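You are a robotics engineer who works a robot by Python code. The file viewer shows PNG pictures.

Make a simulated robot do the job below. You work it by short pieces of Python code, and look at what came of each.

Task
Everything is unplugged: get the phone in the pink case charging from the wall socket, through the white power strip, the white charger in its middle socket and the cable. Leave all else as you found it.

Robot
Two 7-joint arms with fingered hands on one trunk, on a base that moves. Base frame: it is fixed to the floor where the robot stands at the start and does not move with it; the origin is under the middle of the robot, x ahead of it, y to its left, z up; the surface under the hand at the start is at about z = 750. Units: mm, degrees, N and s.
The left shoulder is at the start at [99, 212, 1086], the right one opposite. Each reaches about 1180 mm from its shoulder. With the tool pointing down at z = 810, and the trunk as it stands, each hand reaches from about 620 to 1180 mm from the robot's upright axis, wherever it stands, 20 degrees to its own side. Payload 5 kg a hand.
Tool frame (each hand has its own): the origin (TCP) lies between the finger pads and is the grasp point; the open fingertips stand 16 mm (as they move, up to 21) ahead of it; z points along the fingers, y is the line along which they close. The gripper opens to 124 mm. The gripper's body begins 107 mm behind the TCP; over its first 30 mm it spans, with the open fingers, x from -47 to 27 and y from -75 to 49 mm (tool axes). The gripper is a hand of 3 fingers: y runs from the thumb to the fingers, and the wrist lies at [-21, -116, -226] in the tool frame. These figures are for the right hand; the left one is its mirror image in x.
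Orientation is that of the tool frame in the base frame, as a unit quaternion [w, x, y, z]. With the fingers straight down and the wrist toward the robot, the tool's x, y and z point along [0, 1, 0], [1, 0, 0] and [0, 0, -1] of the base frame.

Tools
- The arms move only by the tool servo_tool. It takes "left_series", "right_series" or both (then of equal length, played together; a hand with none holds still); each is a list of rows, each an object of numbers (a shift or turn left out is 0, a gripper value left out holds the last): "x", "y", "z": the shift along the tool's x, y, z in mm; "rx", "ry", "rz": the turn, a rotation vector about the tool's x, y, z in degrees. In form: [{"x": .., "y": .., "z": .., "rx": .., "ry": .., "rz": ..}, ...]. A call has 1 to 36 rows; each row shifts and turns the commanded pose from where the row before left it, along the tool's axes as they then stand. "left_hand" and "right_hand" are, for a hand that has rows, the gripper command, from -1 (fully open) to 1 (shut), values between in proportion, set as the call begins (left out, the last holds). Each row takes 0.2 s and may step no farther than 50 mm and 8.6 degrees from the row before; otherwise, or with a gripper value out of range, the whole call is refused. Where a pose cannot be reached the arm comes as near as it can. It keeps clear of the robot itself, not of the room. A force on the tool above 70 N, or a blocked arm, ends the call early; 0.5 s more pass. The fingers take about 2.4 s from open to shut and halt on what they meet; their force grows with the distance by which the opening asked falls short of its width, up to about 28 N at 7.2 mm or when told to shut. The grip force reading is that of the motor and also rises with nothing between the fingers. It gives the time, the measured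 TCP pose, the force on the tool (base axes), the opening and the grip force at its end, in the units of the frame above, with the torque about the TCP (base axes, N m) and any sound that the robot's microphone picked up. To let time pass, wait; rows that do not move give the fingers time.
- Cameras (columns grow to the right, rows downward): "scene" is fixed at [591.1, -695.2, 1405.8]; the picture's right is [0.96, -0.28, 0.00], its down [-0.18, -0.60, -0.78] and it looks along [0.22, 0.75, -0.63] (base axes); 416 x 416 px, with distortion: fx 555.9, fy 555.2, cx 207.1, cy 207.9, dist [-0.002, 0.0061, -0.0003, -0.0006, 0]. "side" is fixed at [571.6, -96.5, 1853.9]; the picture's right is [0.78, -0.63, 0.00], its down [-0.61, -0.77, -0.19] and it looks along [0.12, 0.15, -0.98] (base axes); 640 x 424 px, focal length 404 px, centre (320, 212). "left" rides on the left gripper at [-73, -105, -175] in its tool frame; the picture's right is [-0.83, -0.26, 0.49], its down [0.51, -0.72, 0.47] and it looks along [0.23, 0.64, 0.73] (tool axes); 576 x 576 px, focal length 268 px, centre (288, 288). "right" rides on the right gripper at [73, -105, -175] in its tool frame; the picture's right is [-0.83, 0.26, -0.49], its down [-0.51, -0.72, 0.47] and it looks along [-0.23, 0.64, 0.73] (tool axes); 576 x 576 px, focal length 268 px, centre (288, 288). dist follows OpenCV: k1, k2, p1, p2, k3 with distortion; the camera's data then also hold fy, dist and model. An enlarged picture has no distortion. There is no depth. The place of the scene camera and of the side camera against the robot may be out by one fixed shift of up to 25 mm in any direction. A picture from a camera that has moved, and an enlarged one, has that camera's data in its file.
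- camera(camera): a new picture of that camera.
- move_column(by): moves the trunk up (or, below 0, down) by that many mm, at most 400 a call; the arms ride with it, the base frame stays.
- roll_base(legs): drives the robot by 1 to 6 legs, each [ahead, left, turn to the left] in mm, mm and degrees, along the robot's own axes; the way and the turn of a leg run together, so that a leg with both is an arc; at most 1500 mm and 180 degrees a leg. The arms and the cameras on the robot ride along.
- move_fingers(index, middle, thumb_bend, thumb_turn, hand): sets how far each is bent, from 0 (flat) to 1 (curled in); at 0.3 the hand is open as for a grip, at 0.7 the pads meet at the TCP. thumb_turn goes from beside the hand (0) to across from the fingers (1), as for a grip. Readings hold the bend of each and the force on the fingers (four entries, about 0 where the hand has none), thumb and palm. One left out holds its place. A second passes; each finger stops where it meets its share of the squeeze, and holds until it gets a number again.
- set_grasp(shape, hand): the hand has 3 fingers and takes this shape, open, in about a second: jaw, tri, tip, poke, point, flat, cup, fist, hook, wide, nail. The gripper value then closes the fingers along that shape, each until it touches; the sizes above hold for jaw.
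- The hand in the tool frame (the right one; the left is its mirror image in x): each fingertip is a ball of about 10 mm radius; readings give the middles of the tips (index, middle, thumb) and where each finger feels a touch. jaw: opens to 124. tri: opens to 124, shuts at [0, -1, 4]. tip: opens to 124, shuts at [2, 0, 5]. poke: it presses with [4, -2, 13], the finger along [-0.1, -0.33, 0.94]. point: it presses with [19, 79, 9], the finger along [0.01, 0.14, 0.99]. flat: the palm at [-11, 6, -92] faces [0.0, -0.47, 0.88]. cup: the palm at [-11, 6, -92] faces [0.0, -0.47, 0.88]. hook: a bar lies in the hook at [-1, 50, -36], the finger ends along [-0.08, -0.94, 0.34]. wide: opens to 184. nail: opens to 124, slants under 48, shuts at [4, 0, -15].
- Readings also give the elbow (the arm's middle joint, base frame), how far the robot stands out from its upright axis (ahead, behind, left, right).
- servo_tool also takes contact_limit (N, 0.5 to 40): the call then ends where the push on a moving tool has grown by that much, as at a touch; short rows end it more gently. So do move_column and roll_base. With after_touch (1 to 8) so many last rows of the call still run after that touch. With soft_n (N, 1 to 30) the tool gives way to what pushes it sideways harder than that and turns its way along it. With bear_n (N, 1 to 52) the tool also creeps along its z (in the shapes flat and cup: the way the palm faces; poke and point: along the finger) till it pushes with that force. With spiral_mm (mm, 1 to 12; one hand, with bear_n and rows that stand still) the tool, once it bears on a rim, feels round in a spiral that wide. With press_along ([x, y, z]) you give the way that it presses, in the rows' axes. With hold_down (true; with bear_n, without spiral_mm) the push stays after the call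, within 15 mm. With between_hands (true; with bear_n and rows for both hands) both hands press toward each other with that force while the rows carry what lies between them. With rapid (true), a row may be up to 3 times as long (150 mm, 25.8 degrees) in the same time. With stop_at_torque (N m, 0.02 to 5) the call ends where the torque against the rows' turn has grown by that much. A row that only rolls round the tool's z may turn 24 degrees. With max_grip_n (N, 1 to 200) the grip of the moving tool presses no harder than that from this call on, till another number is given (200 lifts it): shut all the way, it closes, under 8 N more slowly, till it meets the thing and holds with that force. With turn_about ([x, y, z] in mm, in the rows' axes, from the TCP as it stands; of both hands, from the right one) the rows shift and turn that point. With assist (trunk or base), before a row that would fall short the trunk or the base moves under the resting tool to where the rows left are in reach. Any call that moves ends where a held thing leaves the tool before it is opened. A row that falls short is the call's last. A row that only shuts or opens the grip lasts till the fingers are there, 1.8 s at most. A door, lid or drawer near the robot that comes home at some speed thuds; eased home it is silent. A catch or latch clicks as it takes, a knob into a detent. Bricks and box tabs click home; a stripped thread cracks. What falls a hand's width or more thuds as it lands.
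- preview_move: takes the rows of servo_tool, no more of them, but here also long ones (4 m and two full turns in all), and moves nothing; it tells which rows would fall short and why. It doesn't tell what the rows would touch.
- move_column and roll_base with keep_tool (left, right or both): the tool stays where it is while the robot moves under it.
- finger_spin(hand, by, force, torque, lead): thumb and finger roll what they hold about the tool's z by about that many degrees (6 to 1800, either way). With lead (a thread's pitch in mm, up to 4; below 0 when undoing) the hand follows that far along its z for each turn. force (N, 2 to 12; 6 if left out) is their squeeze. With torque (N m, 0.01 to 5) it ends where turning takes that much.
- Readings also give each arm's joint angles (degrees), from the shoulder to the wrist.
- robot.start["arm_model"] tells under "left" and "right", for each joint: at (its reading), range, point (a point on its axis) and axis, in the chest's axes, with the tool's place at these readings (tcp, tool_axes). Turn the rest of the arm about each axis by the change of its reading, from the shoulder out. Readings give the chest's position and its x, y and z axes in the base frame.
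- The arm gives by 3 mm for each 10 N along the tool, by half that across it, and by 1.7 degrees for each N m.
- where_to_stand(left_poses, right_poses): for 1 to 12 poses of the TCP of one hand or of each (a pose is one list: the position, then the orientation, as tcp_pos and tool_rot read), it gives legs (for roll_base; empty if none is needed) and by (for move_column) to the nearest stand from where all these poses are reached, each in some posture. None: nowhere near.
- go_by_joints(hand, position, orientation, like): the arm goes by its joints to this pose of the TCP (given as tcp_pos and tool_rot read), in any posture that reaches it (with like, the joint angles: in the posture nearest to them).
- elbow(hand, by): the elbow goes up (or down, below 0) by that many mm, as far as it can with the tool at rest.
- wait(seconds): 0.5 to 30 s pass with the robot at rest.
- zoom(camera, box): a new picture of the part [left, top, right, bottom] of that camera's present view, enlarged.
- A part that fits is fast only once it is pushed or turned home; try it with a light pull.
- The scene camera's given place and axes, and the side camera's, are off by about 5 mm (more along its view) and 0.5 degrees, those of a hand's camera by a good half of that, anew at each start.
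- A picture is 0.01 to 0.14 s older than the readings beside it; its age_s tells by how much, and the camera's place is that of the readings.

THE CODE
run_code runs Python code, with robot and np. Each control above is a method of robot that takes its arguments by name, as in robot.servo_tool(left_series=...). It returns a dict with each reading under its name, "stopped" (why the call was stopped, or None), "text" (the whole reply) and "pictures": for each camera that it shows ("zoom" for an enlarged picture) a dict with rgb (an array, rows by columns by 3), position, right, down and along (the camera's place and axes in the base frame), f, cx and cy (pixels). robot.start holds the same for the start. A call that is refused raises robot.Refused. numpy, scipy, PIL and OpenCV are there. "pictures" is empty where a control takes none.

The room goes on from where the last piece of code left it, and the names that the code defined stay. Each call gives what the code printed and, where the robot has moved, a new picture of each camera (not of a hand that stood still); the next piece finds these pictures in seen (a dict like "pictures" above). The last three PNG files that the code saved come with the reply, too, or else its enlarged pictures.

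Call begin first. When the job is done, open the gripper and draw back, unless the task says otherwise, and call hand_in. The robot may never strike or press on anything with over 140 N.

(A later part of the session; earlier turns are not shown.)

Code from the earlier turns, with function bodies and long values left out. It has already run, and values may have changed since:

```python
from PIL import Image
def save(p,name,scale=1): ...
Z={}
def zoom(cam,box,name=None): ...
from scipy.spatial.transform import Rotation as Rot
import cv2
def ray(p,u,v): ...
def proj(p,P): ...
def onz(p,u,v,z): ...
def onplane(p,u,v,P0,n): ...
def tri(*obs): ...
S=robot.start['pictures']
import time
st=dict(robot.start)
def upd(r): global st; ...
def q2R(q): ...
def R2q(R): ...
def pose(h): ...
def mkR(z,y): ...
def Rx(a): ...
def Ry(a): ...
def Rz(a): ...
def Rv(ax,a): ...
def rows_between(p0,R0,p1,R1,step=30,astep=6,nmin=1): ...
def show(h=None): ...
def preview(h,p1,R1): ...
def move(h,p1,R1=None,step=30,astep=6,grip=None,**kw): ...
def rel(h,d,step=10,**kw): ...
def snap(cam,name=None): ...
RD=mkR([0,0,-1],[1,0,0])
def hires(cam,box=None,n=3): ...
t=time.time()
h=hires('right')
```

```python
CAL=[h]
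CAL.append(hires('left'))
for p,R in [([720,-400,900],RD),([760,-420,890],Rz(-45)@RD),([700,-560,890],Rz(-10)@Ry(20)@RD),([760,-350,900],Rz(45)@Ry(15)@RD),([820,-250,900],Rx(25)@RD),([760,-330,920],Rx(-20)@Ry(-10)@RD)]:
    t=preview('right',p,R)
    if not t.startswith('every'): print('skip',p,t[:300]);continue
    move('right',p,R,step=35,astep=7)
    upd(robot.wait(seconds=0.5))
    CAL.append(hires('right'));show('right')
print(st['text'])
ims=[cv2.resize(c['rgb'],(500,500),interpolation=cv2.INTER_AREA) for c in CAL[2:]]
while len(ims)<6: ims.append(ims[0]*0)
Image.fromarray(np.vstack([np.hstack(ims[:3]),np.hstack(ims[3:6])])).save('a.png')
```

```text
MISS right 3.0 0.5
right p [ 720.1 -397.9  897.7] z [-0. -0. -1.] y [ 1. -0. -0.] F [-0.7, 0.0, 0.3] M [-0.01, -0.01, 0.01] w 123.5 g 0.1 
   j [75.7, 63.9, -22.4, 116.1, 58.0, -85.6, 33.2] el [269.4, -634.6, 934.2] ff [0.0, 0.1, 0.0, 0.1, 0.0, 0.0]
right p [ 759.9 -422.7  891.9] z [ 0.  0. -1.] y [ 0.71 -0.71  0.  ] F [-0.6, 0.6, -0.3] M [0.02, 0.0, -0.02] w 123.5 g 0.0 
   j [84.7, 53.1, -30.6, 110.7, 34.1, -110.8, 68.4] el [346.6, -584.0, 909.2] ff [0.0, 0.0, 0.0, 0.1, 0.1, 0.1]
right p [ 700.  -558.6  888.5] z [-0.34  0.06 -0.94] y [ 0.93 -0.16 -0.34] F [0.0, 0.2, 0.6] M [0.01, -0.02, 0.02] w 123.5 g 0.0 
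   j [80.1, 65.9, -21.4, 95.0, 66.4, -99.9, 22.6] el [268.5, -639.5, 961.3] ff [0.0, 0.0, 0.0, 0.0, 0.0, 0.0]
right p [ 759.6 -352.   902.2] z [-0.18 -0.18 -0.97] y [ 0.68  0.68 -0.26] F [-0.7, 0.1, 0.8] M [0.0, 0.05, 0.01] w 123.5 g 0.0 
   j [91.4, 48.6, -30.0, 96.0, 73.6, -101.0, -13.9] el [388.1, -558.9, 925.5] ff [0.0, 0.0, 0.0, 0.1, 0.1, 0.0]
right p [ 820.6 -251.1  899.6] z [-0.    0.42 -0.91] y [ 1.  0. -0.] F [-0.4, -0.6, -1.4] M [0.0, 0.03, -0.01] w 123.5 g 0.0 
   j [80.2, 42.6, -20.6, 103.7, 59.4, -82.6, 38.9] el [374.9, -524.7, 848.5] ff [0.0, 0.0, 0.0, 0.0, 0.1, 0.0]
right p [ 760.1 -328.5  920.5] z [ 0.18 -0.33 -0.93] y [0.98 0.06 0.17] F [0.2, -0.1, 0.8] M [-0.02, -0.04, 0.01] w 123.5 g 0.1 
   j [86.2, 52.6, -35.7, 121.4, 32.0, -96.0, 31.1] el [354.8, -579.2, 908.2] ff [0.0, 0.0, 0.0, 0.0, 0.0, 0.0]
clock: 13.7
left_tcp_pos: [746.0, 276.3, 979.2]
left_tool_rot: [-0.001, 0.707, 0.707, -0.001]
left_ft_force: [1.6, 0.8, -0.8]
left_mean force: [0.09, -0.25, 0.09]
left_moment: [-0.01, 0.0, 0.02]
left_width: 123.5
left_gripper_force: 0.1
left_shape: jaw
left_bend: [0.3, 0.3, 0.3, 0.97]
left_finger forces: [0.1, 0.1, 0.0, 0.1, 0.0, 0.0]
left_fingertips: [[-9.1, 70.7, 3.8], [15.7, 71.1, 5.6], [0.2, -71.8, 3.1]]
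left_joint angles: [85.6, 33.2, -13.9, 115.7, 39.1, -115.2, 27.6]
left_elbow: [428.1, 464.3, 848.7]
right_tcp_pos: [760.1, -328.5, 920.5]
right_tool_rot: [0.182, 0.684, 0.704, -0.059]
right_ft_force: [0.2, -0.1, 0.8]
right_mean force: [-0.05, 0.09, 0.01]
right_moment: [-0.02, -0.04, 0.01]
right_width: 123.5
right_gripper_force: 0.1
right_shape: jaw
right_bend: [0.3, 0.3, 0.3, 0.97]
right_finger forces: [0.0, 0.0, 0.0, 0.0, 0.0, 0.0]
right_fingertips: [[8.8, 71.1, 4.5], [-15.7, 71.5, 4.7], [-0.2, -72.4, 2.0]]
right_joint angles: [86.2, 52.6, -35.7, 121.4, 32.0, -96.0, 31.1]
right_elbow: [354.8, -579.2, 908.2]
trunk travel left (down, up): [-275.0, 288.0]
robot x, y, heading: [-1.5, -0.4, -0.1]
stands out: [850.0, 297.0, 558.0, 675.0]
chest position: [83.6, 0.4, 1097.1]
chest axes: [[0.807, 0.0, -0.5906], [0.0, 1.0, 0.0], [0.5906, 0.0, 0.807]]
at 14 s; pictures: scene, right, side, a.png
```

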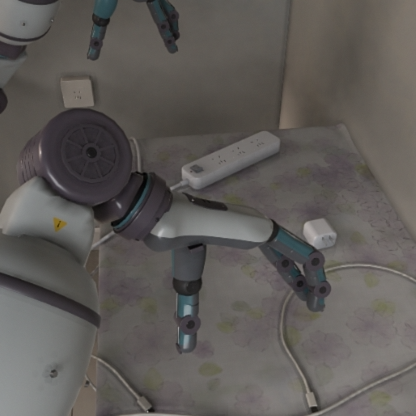

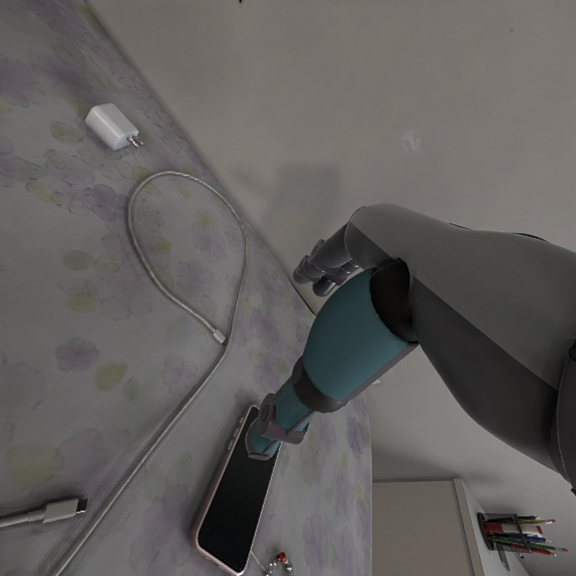

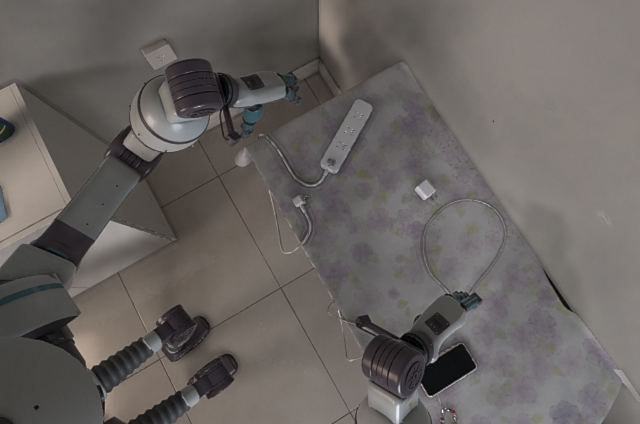

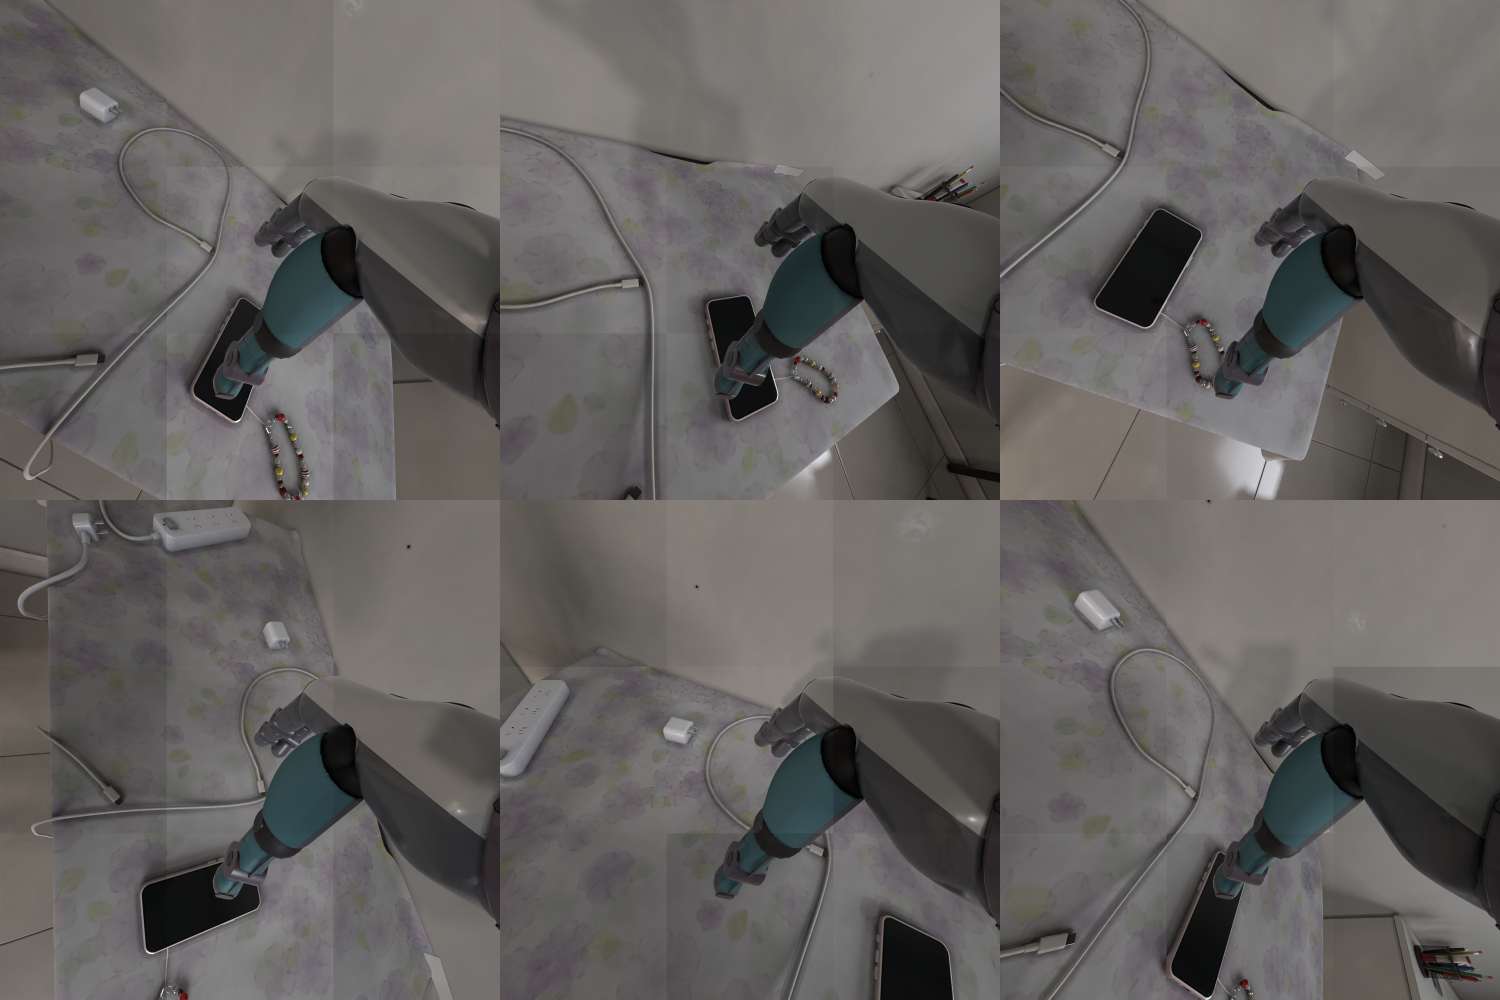

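```python
move('right',[680,-520,920],RD,step=35,astep=7)
n0=len(CAL)
for p,R in [([800,220,910],RD),([760,180,900],Rz(-45)@RD),([880,150,900],Rz(-10)@Ry(15)@RD),([850,60,910],Rz(35)@Ry(15)@RD),([850,40,910],Rx(-25)@RD),([780,50,910],Rx(20)@Ry(-10)@RD),([740,-60,910],Rz(-20)@Rx(-10)@RD)]:
    t=preview('left',p,R)
    if not t.startswith('every'): print('skip',p,t[:300]);continue
    move('left',p,R,step=35,astep=7)
    upd(robot.wait(seconds=0.5))
    CAL.append(hires('left'));show('left')
ims=[cv2.resize(c['rgb'],(400,400),interpolation=cv2.INTER_AREA) for c in CAL[n0:]]
while len(ims)<8: ims.append(ims[0]*0)
Image.fromarray(np.vstack([np.hstack(ims[:4]),np.hstack(ims[4:8])])).save('a.png')
CAL.append(hires('side',[200,0,640,424],n=2))
CAL.append(hires('scene',n=2))
print(CAL[-2]['tiles'],CAL[-2]['rgb'].shape,CAL[-1]['tiles'])
```

```text
left p [801.6 219.1 908.7] z [-0. -0. -1.] y [ 1. -0. -0.] F [0.6, 1.1, 0.5] M [0.0, 0.02, 0.0] w 123.5 g 0.0 
   j [86.9, 35.3, -28.5, 109.6, 38.4, -102.3, 35.0] el [429.5, 470.3, 859.2] ff [0.0, 0.1, 0.1, 0.0, 0.0, 0.0]
left p [759.5 180.2 900.9] z [ 0. -0. -1.] y [ 0.71 -0.71  0.  ] F [0.1, 0.1, -0.5] M [-0.01, -0.04, 0.01] w 123.5 g 0.1 
   j [85.4, 37.7, -26.3, 108.2, 65.6, -92.5, -1.7] el [413.7, 492.1, 859.1] ff [0.1, 0.0, 0.1, 0.1, 0.0, 0.1]
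left p [879.6 149.6 900.3] z [-0.25  0.05 -0.97] y [ 0.95 -0.17 -0.26] F [0.2, 1.3, -0.2] M [-0.02, -0.01, -0.01] w 123.5 g 0.0 
   j [100.6, 24.0, -37.8, 83.4, 45.8, -103.9, 23.4] el [512.3, 387.1, 919.1] ff [0.0, 0.1, 0.1, 0.0, 0.0, 0.0]
left p [851.3  59.4 910.1] z [-0.21 -0.15 -0.97] y [ 0.79  0.55 -0.26] F [1.1, 0.1, -0.6] M [0.0, 0.0, 0.0] w 123.5 g 0.1 
   j [109.5, 21.8, -55.6, 87.0, 46.7, -114.2, 80.5] el [543.2, 362.9, 974.6] ff [0.0, 0.0, 0.0, 0.0, 0.0, 0.0]
left p [850.3  41.1 909.7] z [ 0.   -0.42 -0.91] y [1.   0.01 0.  ] F [0.0, 1.0, -0.1] M [0.01, -0.01, -0.03] w 123.5 g 0.1 
   j [98.0, 34.0, -48.5, 101.8, 52.0, -77.3, 60.7] el [472.9, 456.7, 915.8] ff [0.0, 0.0, 0.0, 0.0, 0.1, 0.0]
left p [780.2  50.7 908.3] z [ 0.18  0.33 -0.93] y [ 0.98 -0.06  0.16] F [-0.1, -0.2, -0.2] M [-0.01, -0.02, 0.0] w 123.5 g 0.1 
   j [110.9, 29.3, -69.8, 113.3, 29.9, -106.5, 55.8] el [519.7, 417.6, 986.3] ff [0.1, 0.0, 0.0, 0.0, 0.1, 0.0]
left p [740.7 -60.6 910.5] z [-0.06 -0.17 -0.98] y [ 0.94 -0.34  0.  ] F [-0.6, 0.4, 0.7] M [-0.01, 0.04, -0.04] w 123.5 g 0.0 
   j [102.6, 27.3, -55.7, 110.9, 52.9, -87.4, 51.8] el [508.9, 406.3, 929.8] ff [0.0, 0.0, 0.0, 0.0, 0.0, 0.0]
[(807.4, 340.0, 424.0), (807.4, 0.0, 424.0), (807.4, 340.0, 0.0), (807.4, 0.0, 0.0)] (848, 1280, 3) [(1110.1, 413.7, 415.6), (1110.1, -1.7, 415.6), (1109.7, 413.6, -0.3), (1109.2, -1.6, -0.3)]
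at 30 s; pictures: scene, right, left, side, a.png
```

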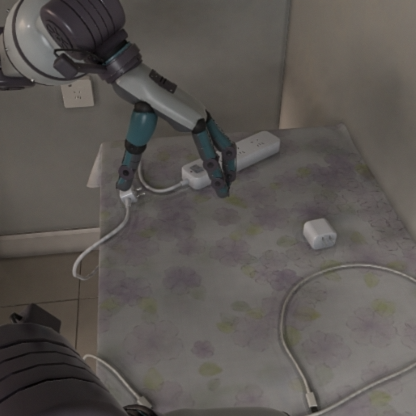

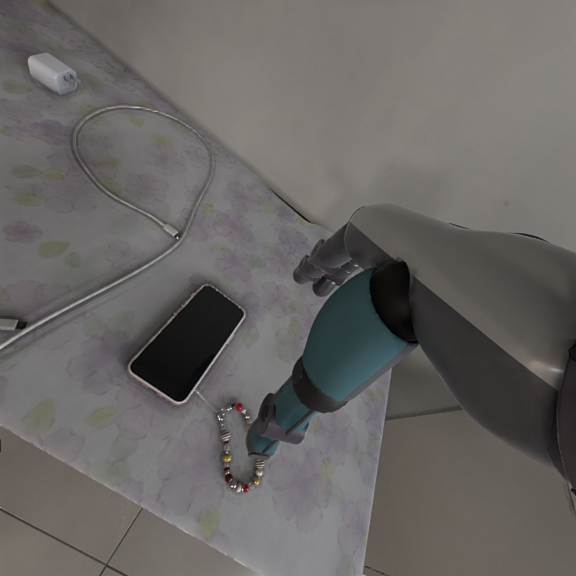

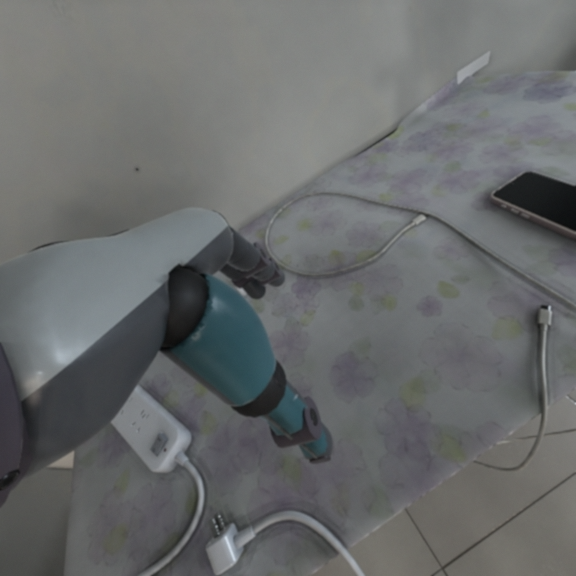

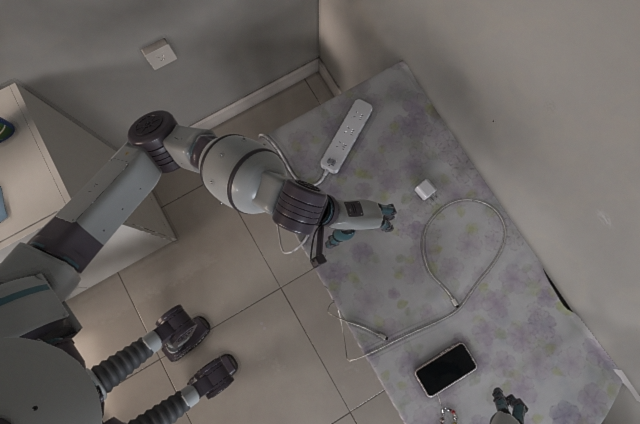

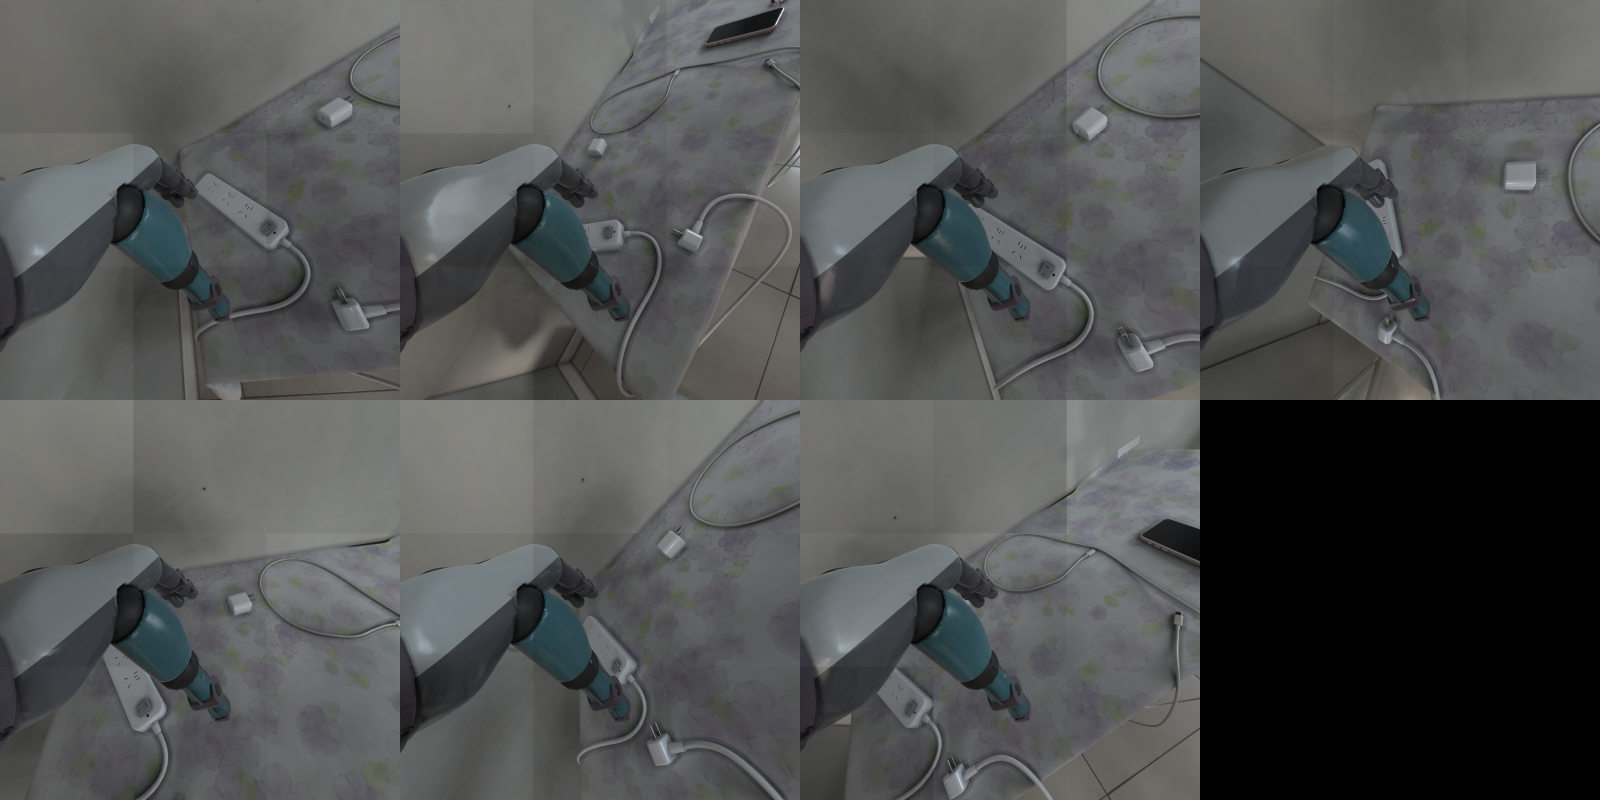

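```python
from scipy.optimize import least_squares
CAL[-2]=hires('side',n=2)
X0,X1,Y0,Y1,RES=540,1160,-720,320,0.5
gx,gy=np.meshgrid(np.arange(X0,X1,RES),np.arange(Y0,Y1,RES))
def rect(p,z=750):
    P=np.stack([gx.ravel(),gy.ravel(),np.full(gx.size,z)],1)
    uv=proj(p,P).astype(np.float32)-0.5
    dep=(P-p['position'])@p['along']
    g=np.asarray(p['rgb']).astype(np.float32)
    im=cv2.remap(g,uv[:,0].reshape(gx.shape),uv[:,1].reshape(gx.shape),cv2.INTER_LINEAR,borderValue=0)
    m=np.ones(g.shape[:2],np.uint8)
    if p['cam'] in('left','right'):
        poly=np.array([[285,262],[350,198],[576,235],[576,505],[480,445],[420,358],[330,420],[300,452],[262,470],[238,440],[262,385],[300,345],[315,305]])
        if p['cam']=='left': poly[:,0]=576-poly[:,0]
        cv2.fillPoly(m,[(poly*3).astype(np.int32)],0)
        m=cv2.erode(m,np.ones((25,25),np.uint8))
    mm=cv2.remap(m,uv[:,0].reshape(gx.shape),uv[:,1].reshape(gx.shape),cv2.INTER_NEAREST,borderValue=0)*(dep.reshape(gx.shape)>50)
    if p['cam'] in('left','right'):
        dist=np.linalg.norm(P-p['position'],axis=1).reshape(gx.shape)
        mm=mm*(dist<2.1*(p['position'][2]-z))
    l=np.log(im[...,1]+5)
    f=cv2.GaussianBlur(l,(0,0),1.5)-cv2.GaussianBlur(l,(0,0),8)
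    c=np.log(im[...,2]+5)-l; c=cv2.GaussianBlur(c,(0,0),1.5)-cv2.GaussianBlur(c,(0,0),12)
    return np.dstack([f,c]).astype(np.float32),mm.astype(np.uint8),im
RC=[rect(p) for p in CAL]
Image.fromarray(np.hstack([cv2.resize(RC[i][2]*RC[i][1][...,None],None,fx=.35,fy=.35,interpolation=cv2.INTER_AREA) for i in (2,8,12,15)]).astype(np.uint8)).save('a.png')
def match(i,j,hw=40,sr=30,stepp=70):
    A,ma,_=RC[i];B,mb,_=RC[j];out=[]
    for y in range(hw+sr,A.shape[0]-hw-sr,stepp):
        for x in range(hw+sr,A.shape[1]-hw-sr,stepp):
            if ma[y-hw:y+hw+1,x-hw:x+hw+1].min()==0 or mb[y-hw-10:y+hw+11,x-hw-10:x+hw+11].min()==0: continue
            T=A[y-hw:y+hw+1,x-hw:x+hw+1]
            if np.abs(T[...,0]).max()>0.22: continue
            r=cv2.matchTemplate(B[y-hw-sr:y+hw+sr+1,x-hw-sr:x+hw+sr+1],T,cv2.TM_CCOEFF_NORMED)
            _,mx,_,(a,b)=cv2.minMaxLoc(r)
            if mx<0.8 or a in(0,2*sr) or b in(0,2*sr): continue
            da=0.5*(r[b,a-1]-r[b,a+1])/(r[b,a-1]-2*r[b,a]+r[b,a+1]);db=0.5*(r[b-1,a]-r[b+1,a])/(r[b-1,a]-2*r[b,a]+r[b+1,a])
            out.append((X0+x*RES,Y0+y*RES,X0+(x+a+da-sr)*RES,Y0+(y+b+db-sr)*RES))
    return np.array(out)
t=time.time()
MM={}
for i in range(len(CAL)):
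    for j in range(i+1,len(CAL)):
        m=match(i,j,sr=30 if j<15 else 60)
        if len(m)>=4: MM[i,j]=m
print(time.time()-t,{k:len(v) for k,v in MM.items()})
```

```text
105.30729675292969 {(0, 1): 25, (0, 2): 63, (0, 3): 23, (0, 4): 15, (0, 5): 64, (0, 6): 50, (0, 7): 51, (0, 8): 21, (0, 9): 62, (0, 10): 41, (0, 11): 39, (0, 12): 56, (0, 13): 45, (0, 14): 57, (0, 15): 81, (0, 16): 73, (1, 2): 17, (1, 5): 45, (1, 6): 50, (1, 7): 14, (1, 8): 65, (1, 9): 29, (1, 10): 50, (1, 11): 47, (1, 12): 24, (1, 13): 50, (1, 14): 7, (1, 15): 38, (1, 16): 41, (2, 3): 28, (2, 4): 29, (2, 5): 40, (2, 6): 27, (2, 7): 69, (2, 8): 12, (2, 9): 31, (2, 10): 24, (2, 11): 18, (2, 12): 50, (2, 13): 29, (2, 14): 50, (2, 15): 63, (2, 16): 47, (3, 4): 59, (3, 5): 20, (3, 7): 28, (3, 9): 4, (3, 12): 18, (3, 14): 40, (3, 15): 55, (3, 16): 7, (4, 5): 23, (4, 7): 35, (4, 9): 5, (4, 12): 25, (4, 13): 5, (4, 14): 48, (4, 15): 65, (4, 16): 9, (5, 6): 79, (5, 7): 32, (5, 8): 43, (5, 9): 63, (5, 10): 54, (5, 11): 60, (5, 12): 41, (5, 13): 65, (5, 14): 60, (5, 15): 97, (5, 16): 89, (6, 7): 21, (6, 8): 49, (6, 9): 46, (6, 10): 53, (6, 11): 64, (6, 12): 36, (6, 13): 65, (6, 14): 24, (6, 15): 58, (6, 16): 66, (7, 8): 11, (7, 9): 26, (7, 10): 22, (7, 11): 16, (7, 12): 54, (7, 13): 29, (7, 14): 56, (7, 15): 68, (7, 16): 39, (8, 9): 22, (8, 10): 43, (8, 11): 43, (8, 12): 22, (8, 13): 46, (8, 14): 4, (8, 15): 36, (8, 16): 31, (9, 10): 34, (9, 11): 35, (9, 12): 44, (9, 13): 42, (9, 14): 54, (9, 15): 52, (9, 16): 72, (10, 11): 48, (10, 12): 30, (10, 13): 66, (10, 14): 9, (10, 15): 38, (10, 16): 45, (11, 12): 34, (11, 13): 60, (11, 14): 10, (11, 15): 41, (11, 16): 56, (12, 13): 44, (12, 14): 53, (12, 15): 59, (12, 16): 48, (13, 14): 17, (13, 15): 53, (13, 16): 62, (14, 15): 93, (14, 16): 46, (15, 16): 83}
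at 30 s; pictures: a.png
```

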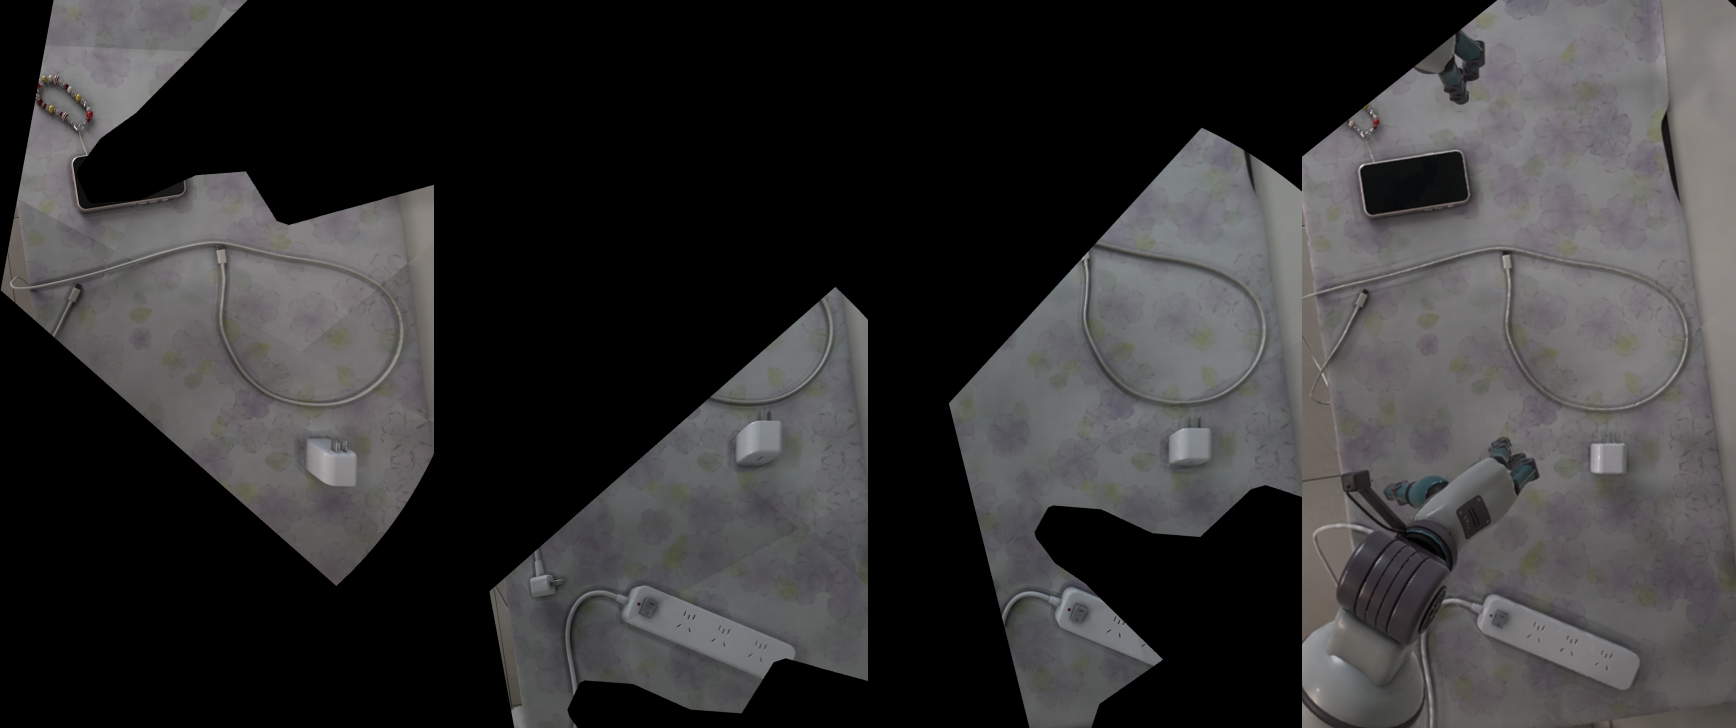

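```python
CAMS=['right','left','side','scene']
def camR(p): 
    M=np.column_stack([p['right'],p['down'],p['along']]);U,_,V=np.linalg.svd(M);return U@V
def corr(p,c,extra=None):
    q=dict(p);R=camR(p)
    q['position']=np.array(p['position'])+R@c[:3]
    R=R@Rot.from_rotvec(np.radians(c[3:6])).as_matrix()
    if extra is not None:
        q['position']=q['position']+extra[:3];R=Rot.from_rotvec(np.radians(extra[3:6])).as_matrix()@R
    q['right'],q['down'],q['along']=R.T
    return q
OB=[]
for (i,j),m in MM.items():
    k=(m[:,0]>620+0.15*m[:,1])&(m[:,0]<1060+0.15*m[:,1])&(m[:,1]<260-0.15*(m[:,0]-800))
    m=m[k]
    if len(m)==0: continue
    a=proj(CAL[i],np.c_[m[:,:2],np.full(len(m),750)]);b=proj(CAL[j],np.c_[m[:,2:],np.full(len(m),750)])
    OB.append((i,j,a.reshape(-1,2),b.reshape(-1,2)))
def onzv(p,uv,z):
    d=p['along']+((uv[:,:1]-p['cx'])/p['f'])*p['right']+((uv[:,1:]-p['cy'])/p['f'])*p['down']
    return (p['position']+d*((z-p['position'][2])/d[:,2:]))[:,:2]
def resid(x,per=False,full=False):
    cs=[corr(p,x[6*CAMS.index(p['cam']):][:6],x[25+6*n:31+6*n] if per else None) for n,p in enumerate(CAL)]
    r=[(onzv(cs[i],a,x[24])-onzv(cs[j],b,x[24])).ravel() for i,j,a,b in OB]
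    if full: return r
    pr=[x[0:3]/5*.3,x[3:6]/.5*.3,x[6:9]/5*.3,x[9:12]/.5*.3]
    if per:
        e=x[25:].reshape(-1,6);pr+=[(e[:,:3]/0.3).ravel(),(e[:,3:]/0.05).ravel()]
    return np.concatenate(r+pr)
x0=np.zeros(25);x0[24]=750
s=least_squares(resid,x0,loss='soft_l1',f_scale=0.3)
print(s.x[:24].reshape(4,6),s.x[24]);r=resid(s.x);print('med',np.median(abs(r)),np.percentile(abs(r),90))
s2=least_squares(resid,np.r_[s.x,np.zeros(6*len(CAL))],loss='soft_l1',f_scale=0.3,args=(True,),max_nfev=15)
print(s2.x[:24].reshape(4,6),s2.x[24]);r=resid(s2.x,True);print('med',np.median(abs(r)),np.percentile(abs(r),90))
print(s2.x[25:].reshape(-1,6))
```

```text
[[-0.95  3.26 -0.11  0.2  -0.19  0.14]
 [ 2.04 -0.72 -0.48 -0.12 -0.33  0.04]
 [23.45  0.55  7.7   0.18 -0.19 -0.07]
 [18.88 11.08 15.36 -0.1  -0.21 -0.34]] 750.2553199246142
med 0.4408507493884599 1.3097670382254023
[[-1.02  2.64  0.03  0.04 -0.28  0.2 ]
 [ 1.8   0.57 -0.72  0.05 -0.34  0.1 ]
 [22.27 -0.95  8.59  0.09 -0.14 -0.04]
 [19.14 10.67 15.66 -0.12 -0.26 -0.25]] 749.9071897440751
med 0.0574765363763845 0.25886250983713255
[[ 0.03 -0.28  0.62  0.04  0.01 -0.02]
 [ 0.1  -0.03  0.13  0.    0.02  0.1 ]
 [-0.42  0.28 -0.92  0.06 -0.   -0.  ]
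 [ 0.46 -0.52  0.02  0.02  0.02 -0.  ]
 [ 0.02  0.    0.01 -0.03 -0.02  0.1 ]
 [ 0.06  0.12  0.5   0.04 -0.02  0.14]
 [-0.2  -0.46  0.37 -0.02  0.05 -0.04]
 [ 0.39 -0.08 -0.57  0.   -0.01  0.01]
 [-0.28 -0.81  0.25 -0.03  0.02 -0.  ]
 [ 0.01 -0.04 -0.16  0.15 -0.01 -0.02]
 [-0.18 -0.06  0.75 -0.01  0.08  0.05]
 [-0.35  0.07  0.32  0.12 -0.01 -0.01]
 [-0.    0.05  0.42  0.    0.03 -0.02]
 [ 0.19  0.31 -1.82  0.09 -0.02 -0.01]
 [ 0.21 -0.11 -1.05 -0.02  0.01  0.06]
 [-0.02  0.45  0.06 -0.   -0.    0.  ]
 [ 0.03  0.01  0.01 -0.   -0.    0.  ]]
at 30 s; pictures: none, as the robot has not moved
```

```python
HE={c:s2.x[6*i:6*i+6].copy() for i,c in enumerate(CAMS)}
TZ=s2.x[24]
CC=[corr(p,HE[p['cam']],s2.x[25+6*n:31+6*n]) for n,p in enumerate(CAL)]
_rect=rect
RC2=[rect(p,TZ) for p in CC]
F=np.stack([np.where(r[1][...,None]>0,r[0],np.nan) for r in RC2[:15]]).astype(np.float32)
import warnings;warnings.filterwarnings('ignore')
MAPF=np.nan_to_num(np.nanmedian(F,0));MAPM=(np.isfinite(F[...,0]).sum(0)>=1).astype(np.uint8);del F
del RC,RC2
import pickle
pickle.dump((HE,TZ,MAPF,MAPM),open('cal.pkl','wb'))
def ortho(p,c,z,half=(40,40),res=0.1,grid=10,ax=None):
    # top view, x up, y left
    us=np.arange(-half[1],half[1],res);vs=np.arange(-half[0],half[0],res)
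    U,V=np.meshgrid(us+res/2,vs+res/2)
    P=np.stack([c[0]-V.ravel(),c[1]-U.ravel(),np.full(U.size,z)],1)
    uv=proj(p,P).astype(np.float32)-0.5
    im=cv2.remap(np.asarray(p['rgb']),uv[:,0].reshape(U.shape),uv[:,1].reshape(U.shape),cv2.INTER_CUBIC)
    im=np.clip(im.astype(float)*1.5,0,255).astype(np.uint8)
    if grid:
        for x in np.arange(np.ceil((c[0]-half[0])/grid)*grid,c[0]+half[0],grid):
            v=int((c[0]+half[0]-x)/res);cv2.line(im,(0,v),(12,v),(255,0,0),1);cv2.putText(im,'%d'%x,(14,v+4),0,0.4,(255,255,0),1)
        for y in np.arange(np.ceil((c[1]-half[1])/grid)*grid,c[1]+half[1],grid):
            u=int((c[1]+half[1]-y)/res);cv2.line(im,(u,0),(u,12),(255,0,0),1);cv2.putText(im,'%d'%y,(u-12,24),0,0.4,(255,255,0),1)
    return im
def crop(p,P,half=80,k=4):
    u,v=proj(p,P);u0=int(u-half);v0=int(v-half)
    M=np.array([[k,0,-u0*k+(k-1)/2],[0,k,-v0*k+(k-1)/2]],float)
    q=dict(p);q['rgb']=cv2.warpAffine(np.asarray(p['rgb']),M,(2*half*k,2*half*k),flags=cv2.INTER_CUBIC)
    q['f']=p['f']*k;q['cx']=(p['cx']-u0)*k;q['cy']=(p['cy']-v0)*k;q.pop('fy',None)
    return q
def sheet(ps,name,ncol=3,gain=1.4,gamma=1.0):
    ims=[np.asarray(p['rgb'] if isinstance(p,dict) else p) for p in ps]
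    H=max(i.shape[0] for i in ims);W=max(i.shape[1] for i in ims)
    out=np.zeros((H*int(np.ceil(len(ims)/ncol)),W*min(ncol,len(ims)),3),np.uint8)
    for n,i in enumerate(ims):
        out[(n//ncol)*H:(n//ncol)*H+i.shape[0],(n%ncol)*W:(n%ncol)*W+i.shape[1]]=np.clip(255*(i/255.)**gamma*gain,0,255)
    Image.fromarray(out).save(name)
A=[crop(CC[i],[985,-75,765],half=100,k=3) for i in (2,7,8,10,11,13)]
sheet(A,'a.png')
B=[crop(CC[i],[900,172,780],half=100,k=3) for i in (1,6,8)]+[crop(CC[i],[690,115,762],half=150,k=2) for i in (8,10,13)]
sheet(B,'b.png')
```

```text
at 30 s; pictures: a.png, b.png
```

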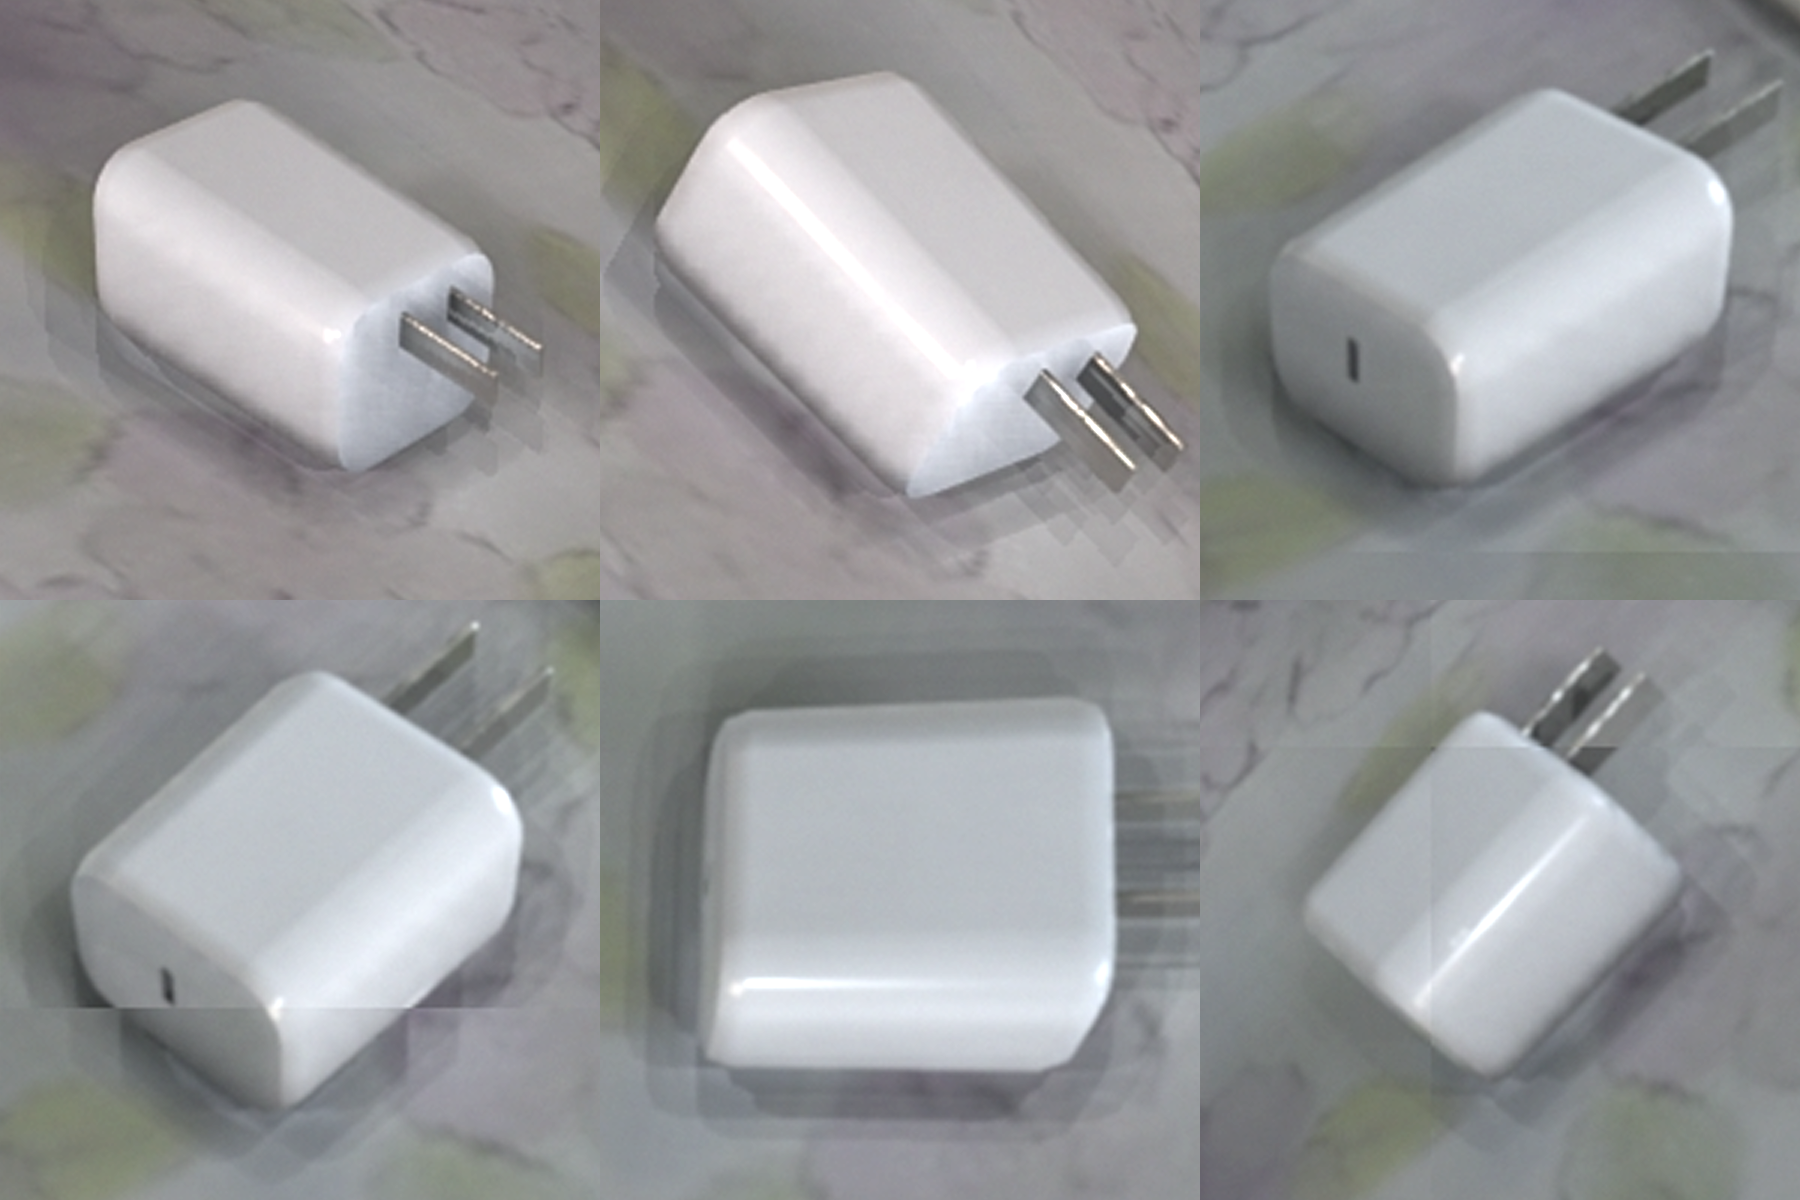

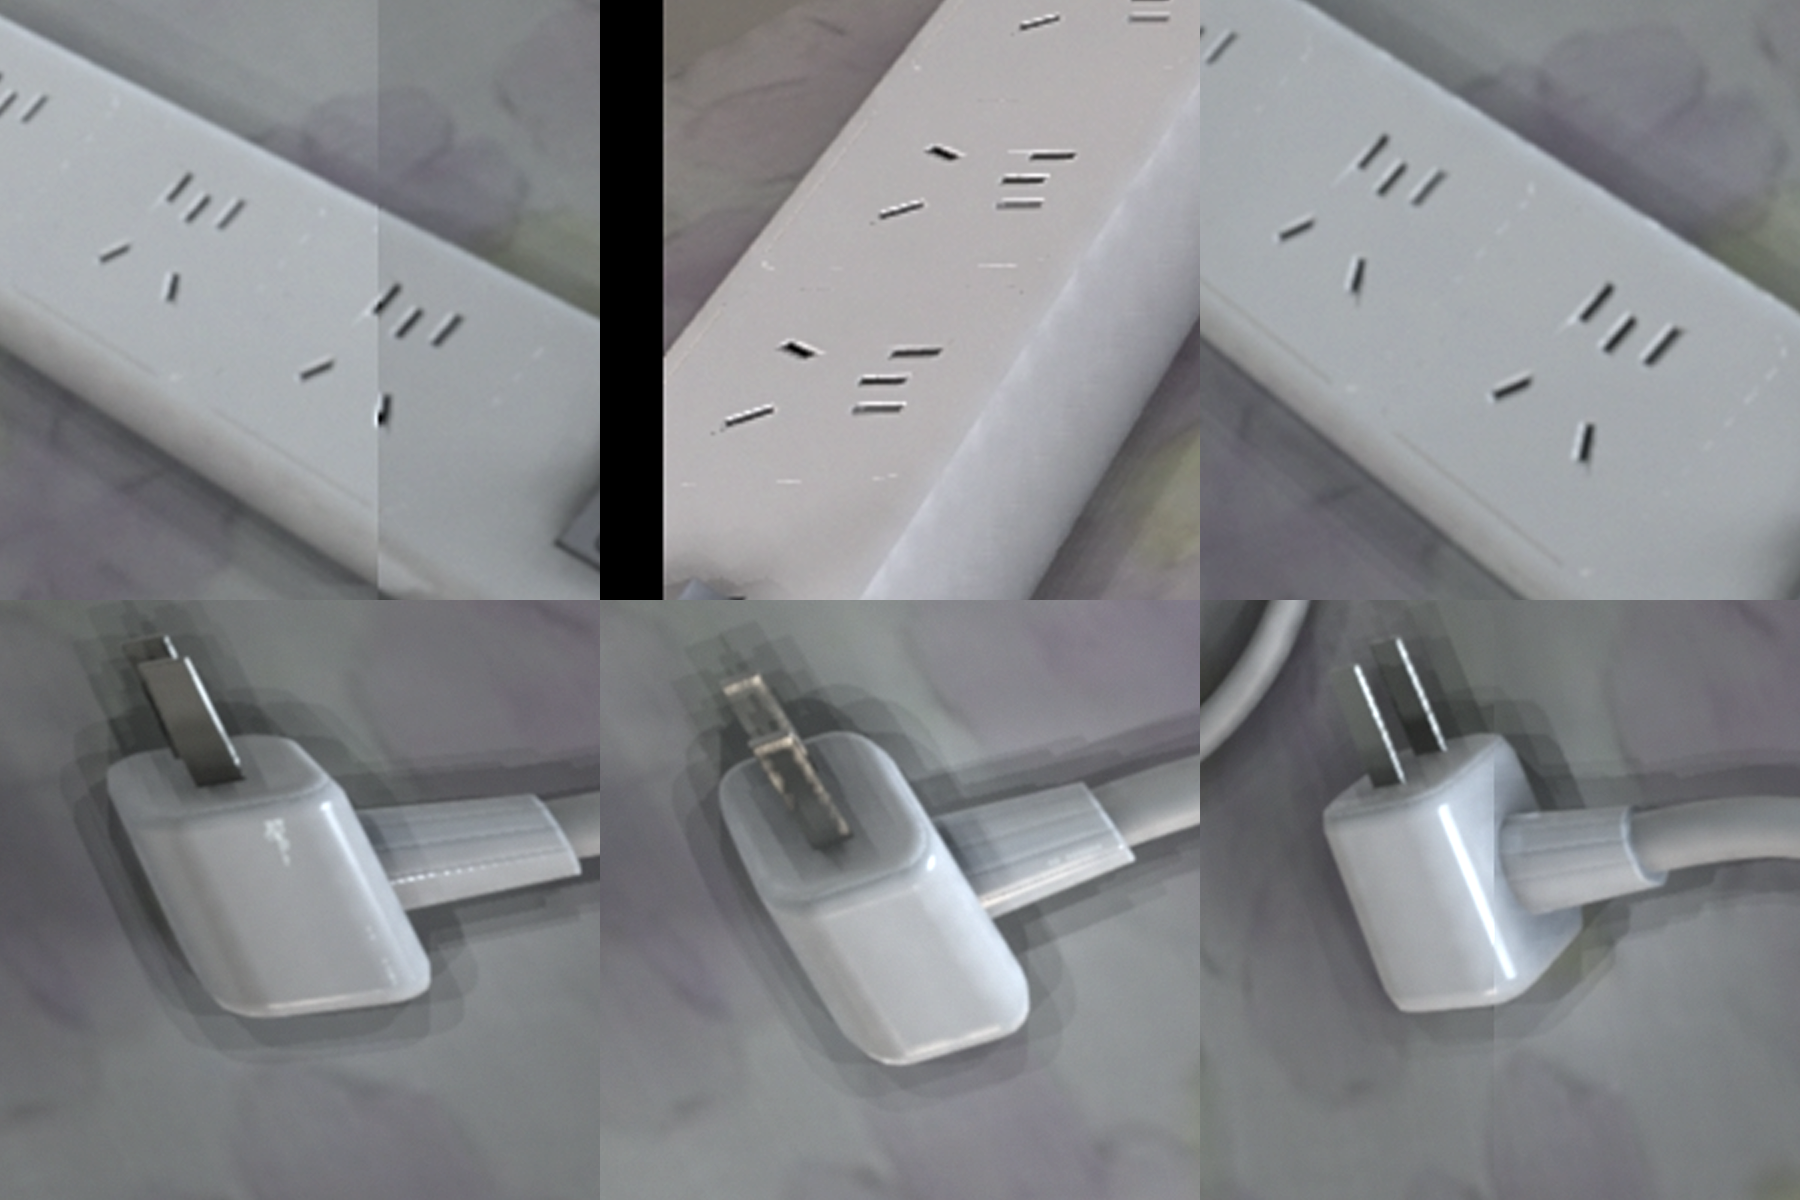

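```python
def T(L,pts,ncol=3,pr=None):
    H=max(p['rgb'].shape[0] for p in L);W=max(p['rgb'].shape[1] for p in L)
    P,e=tri(*[(L[int(v//H)*ncol+int(u//W)],u%W,v%H) for u,v in pts])
    if pr: print(pr,P,e)
    return P
T(A,[(497,376),(1134,467),(1780,81),(551,668),(1644,673)],pr='near pin tip top')
T(A,[(541,346),(1181,445),(1710,51),(475,624),(1604,649)],pr='far pin tip top')
T(A,[(494,407),(1117,491),(1778,114)],pr='near pin tip bot')
T(A,[(403,313),(1044,371)],pr='near pin root top')
T(A,[(453,289),(1097,354)],pr='far pin root top')
T(A,[(1353,360),(168,987),(705,880)],pr='port')
T(B,[(179,187),(1052,154),(1373,151)],pr='mid slot far')
T(B,[(231,212),(1020,202),(1431,186)],pr='mid slot near')
T(B,[(446,329),(878,406),(1663,344)],pr='1 slot near')
T(B,[(386,299),(916,350),(1596,302)],pr='1 slot far')
T(B,[(188,658),(795,735),(1358,666)],pr='plug upper pin tip, cord side')
T(B,[(167,637),(758,675),(1399,640)],pr='plug lower pin tip, cord side')
T(B,[(140,663),(754,746),(1334,672)],pr='plug upper pin tip, other')
T(B,[(243,778),(852,838),(1404,780)],pr='plug upper pin root, cord side')
T(B,[(560,830),(1110,820),(1640,846)],pr='relief end approx')
```

```text
near pin tip top [ 980.03 -110.91  778.86] [0.23 0.3  0.11 0.15 0.04]
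far pin tip top [ 992.52 -110.55  778.96] [0.31 0.37 0.03 0.26 0.59]
near pin tip bot [ 979.9  -110.99  773.38] [0.29 0.29 0.07]
near pin root top [980.05 -95.05 778.9 ] [0.03 0.03]
far pin root top [993.3  -94.87 778.45] [0.02 0.02]
port [985.97 -52.78 770.22] [0.06 0.13 0.19]
mid slot far [936.96 178.47 780.32] [0.11 0.19 0.08]
mid slot near [925.18 173.11 780.52] [0.15 0.19 0.3 ]
1 slot near [880.08 154.66 780.38] [0.11 0.11 0.14]
1 slot far [891.78 159.83 780.21] [0.14 0.19 0.08]
plug upper pin tip, cord side [718.61 110.42 783.85] [0.25 0.24 0.07]
plug lower pin tip, cord side [722.85 109.98 771.57] [0.1  0.09 0.06]
plug upper pin tip, other [719.86 116.06 783.06] [0.45 0.34 0.18]
plug upper pin root, cord side [704.35 113.37 778.18] [0.1  0.32 0.28]
relief end approx [688.42  84.12 768.88] [0.17 0.34 0.36]
at 30 s; pictures: none, as the robot has not moved
```

```python
def rbox(a,b,z0,z1,r,cx=0,cy=0):
    # rounded box with its axis along local z; returns polylines
    pts=[]
    for sx,sy,a0 in[(1,1,0),(-1,1,90),(-1,-1,180),(1,-1,270)]:
        for t in np.radians(np.linspace(a0,a0+90,6)): pts.append((cx+sx*(a/2-r)+r*np.cos(t),cy+sy*(b/2-r)+r*np.sin(t)))
    pts.append(pts[0]);pts=np.array(pts)
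    L=[np.c_[pts,np.full(len(pts),z)] for z in(z0,z1)]
    for i in (0,5,6,11,12,17,18,23): L.append(np.array([[*pts[i],z0],[*pts[i],z1]]))
    return L
def draw(p,model,P,R,col=(255,0,0)):
    q=dict(p);im=np.ascontiguousarray(p['rgb']).copy()
    for l in model:
        uv=proj(p,l@R.T+P)-0.5
        cv2.polylines(im,[np.round(uv*16).astype(np.int32)],False,col,1,cv2.LINE_AA,4)
    q['rgb']=im;return q
# frames: origin between the pin roots, z along the pins, y from pin to pin
PINS=rbox(6.3,1.5,0,16,0.1,0,6.35)+rbox(6.3,1.5,0,16,0.1,0,-6.35)
Rc=mkR([0.02,-1,0],[1,0,0]);Pc=np.array([986.1,-94.9,776]);print(Rc)
CHG=PINS+rbox(34,42,-42,0,9,9,0)
sheet([draw(a,CHG,Pc,Rc) for a in A],'a.png')
Rp=mkR([0.925,-0.19,0.33],[-0.33,0.03,0.94]);Pp=np.array([721.3,113.1,777.3])-16*Rp[:,2];print(Rp,Pp)
PLG=PINS+rbox(24,28,-24,0,5)
sheet([draw(a,PLG,Pp,Rp) for a in B[3:]+[crop(CC[i],[690,115,762],half=100,k=3) for i in (1,9,14)]],'b.png')
```

```text
[[ 0.    1.    0.02]
 [ 0.    0.02 -1.  ]
 [-1.    0.    0.  ]]
[[ 0.19 -0.33  0.92]
 [ 0.98  0.03 -0.19]
 [ 0.04  0.94  0.33]] [706.5  116.14 772.02]
at 30 s; pictures: a.png, b.png
```

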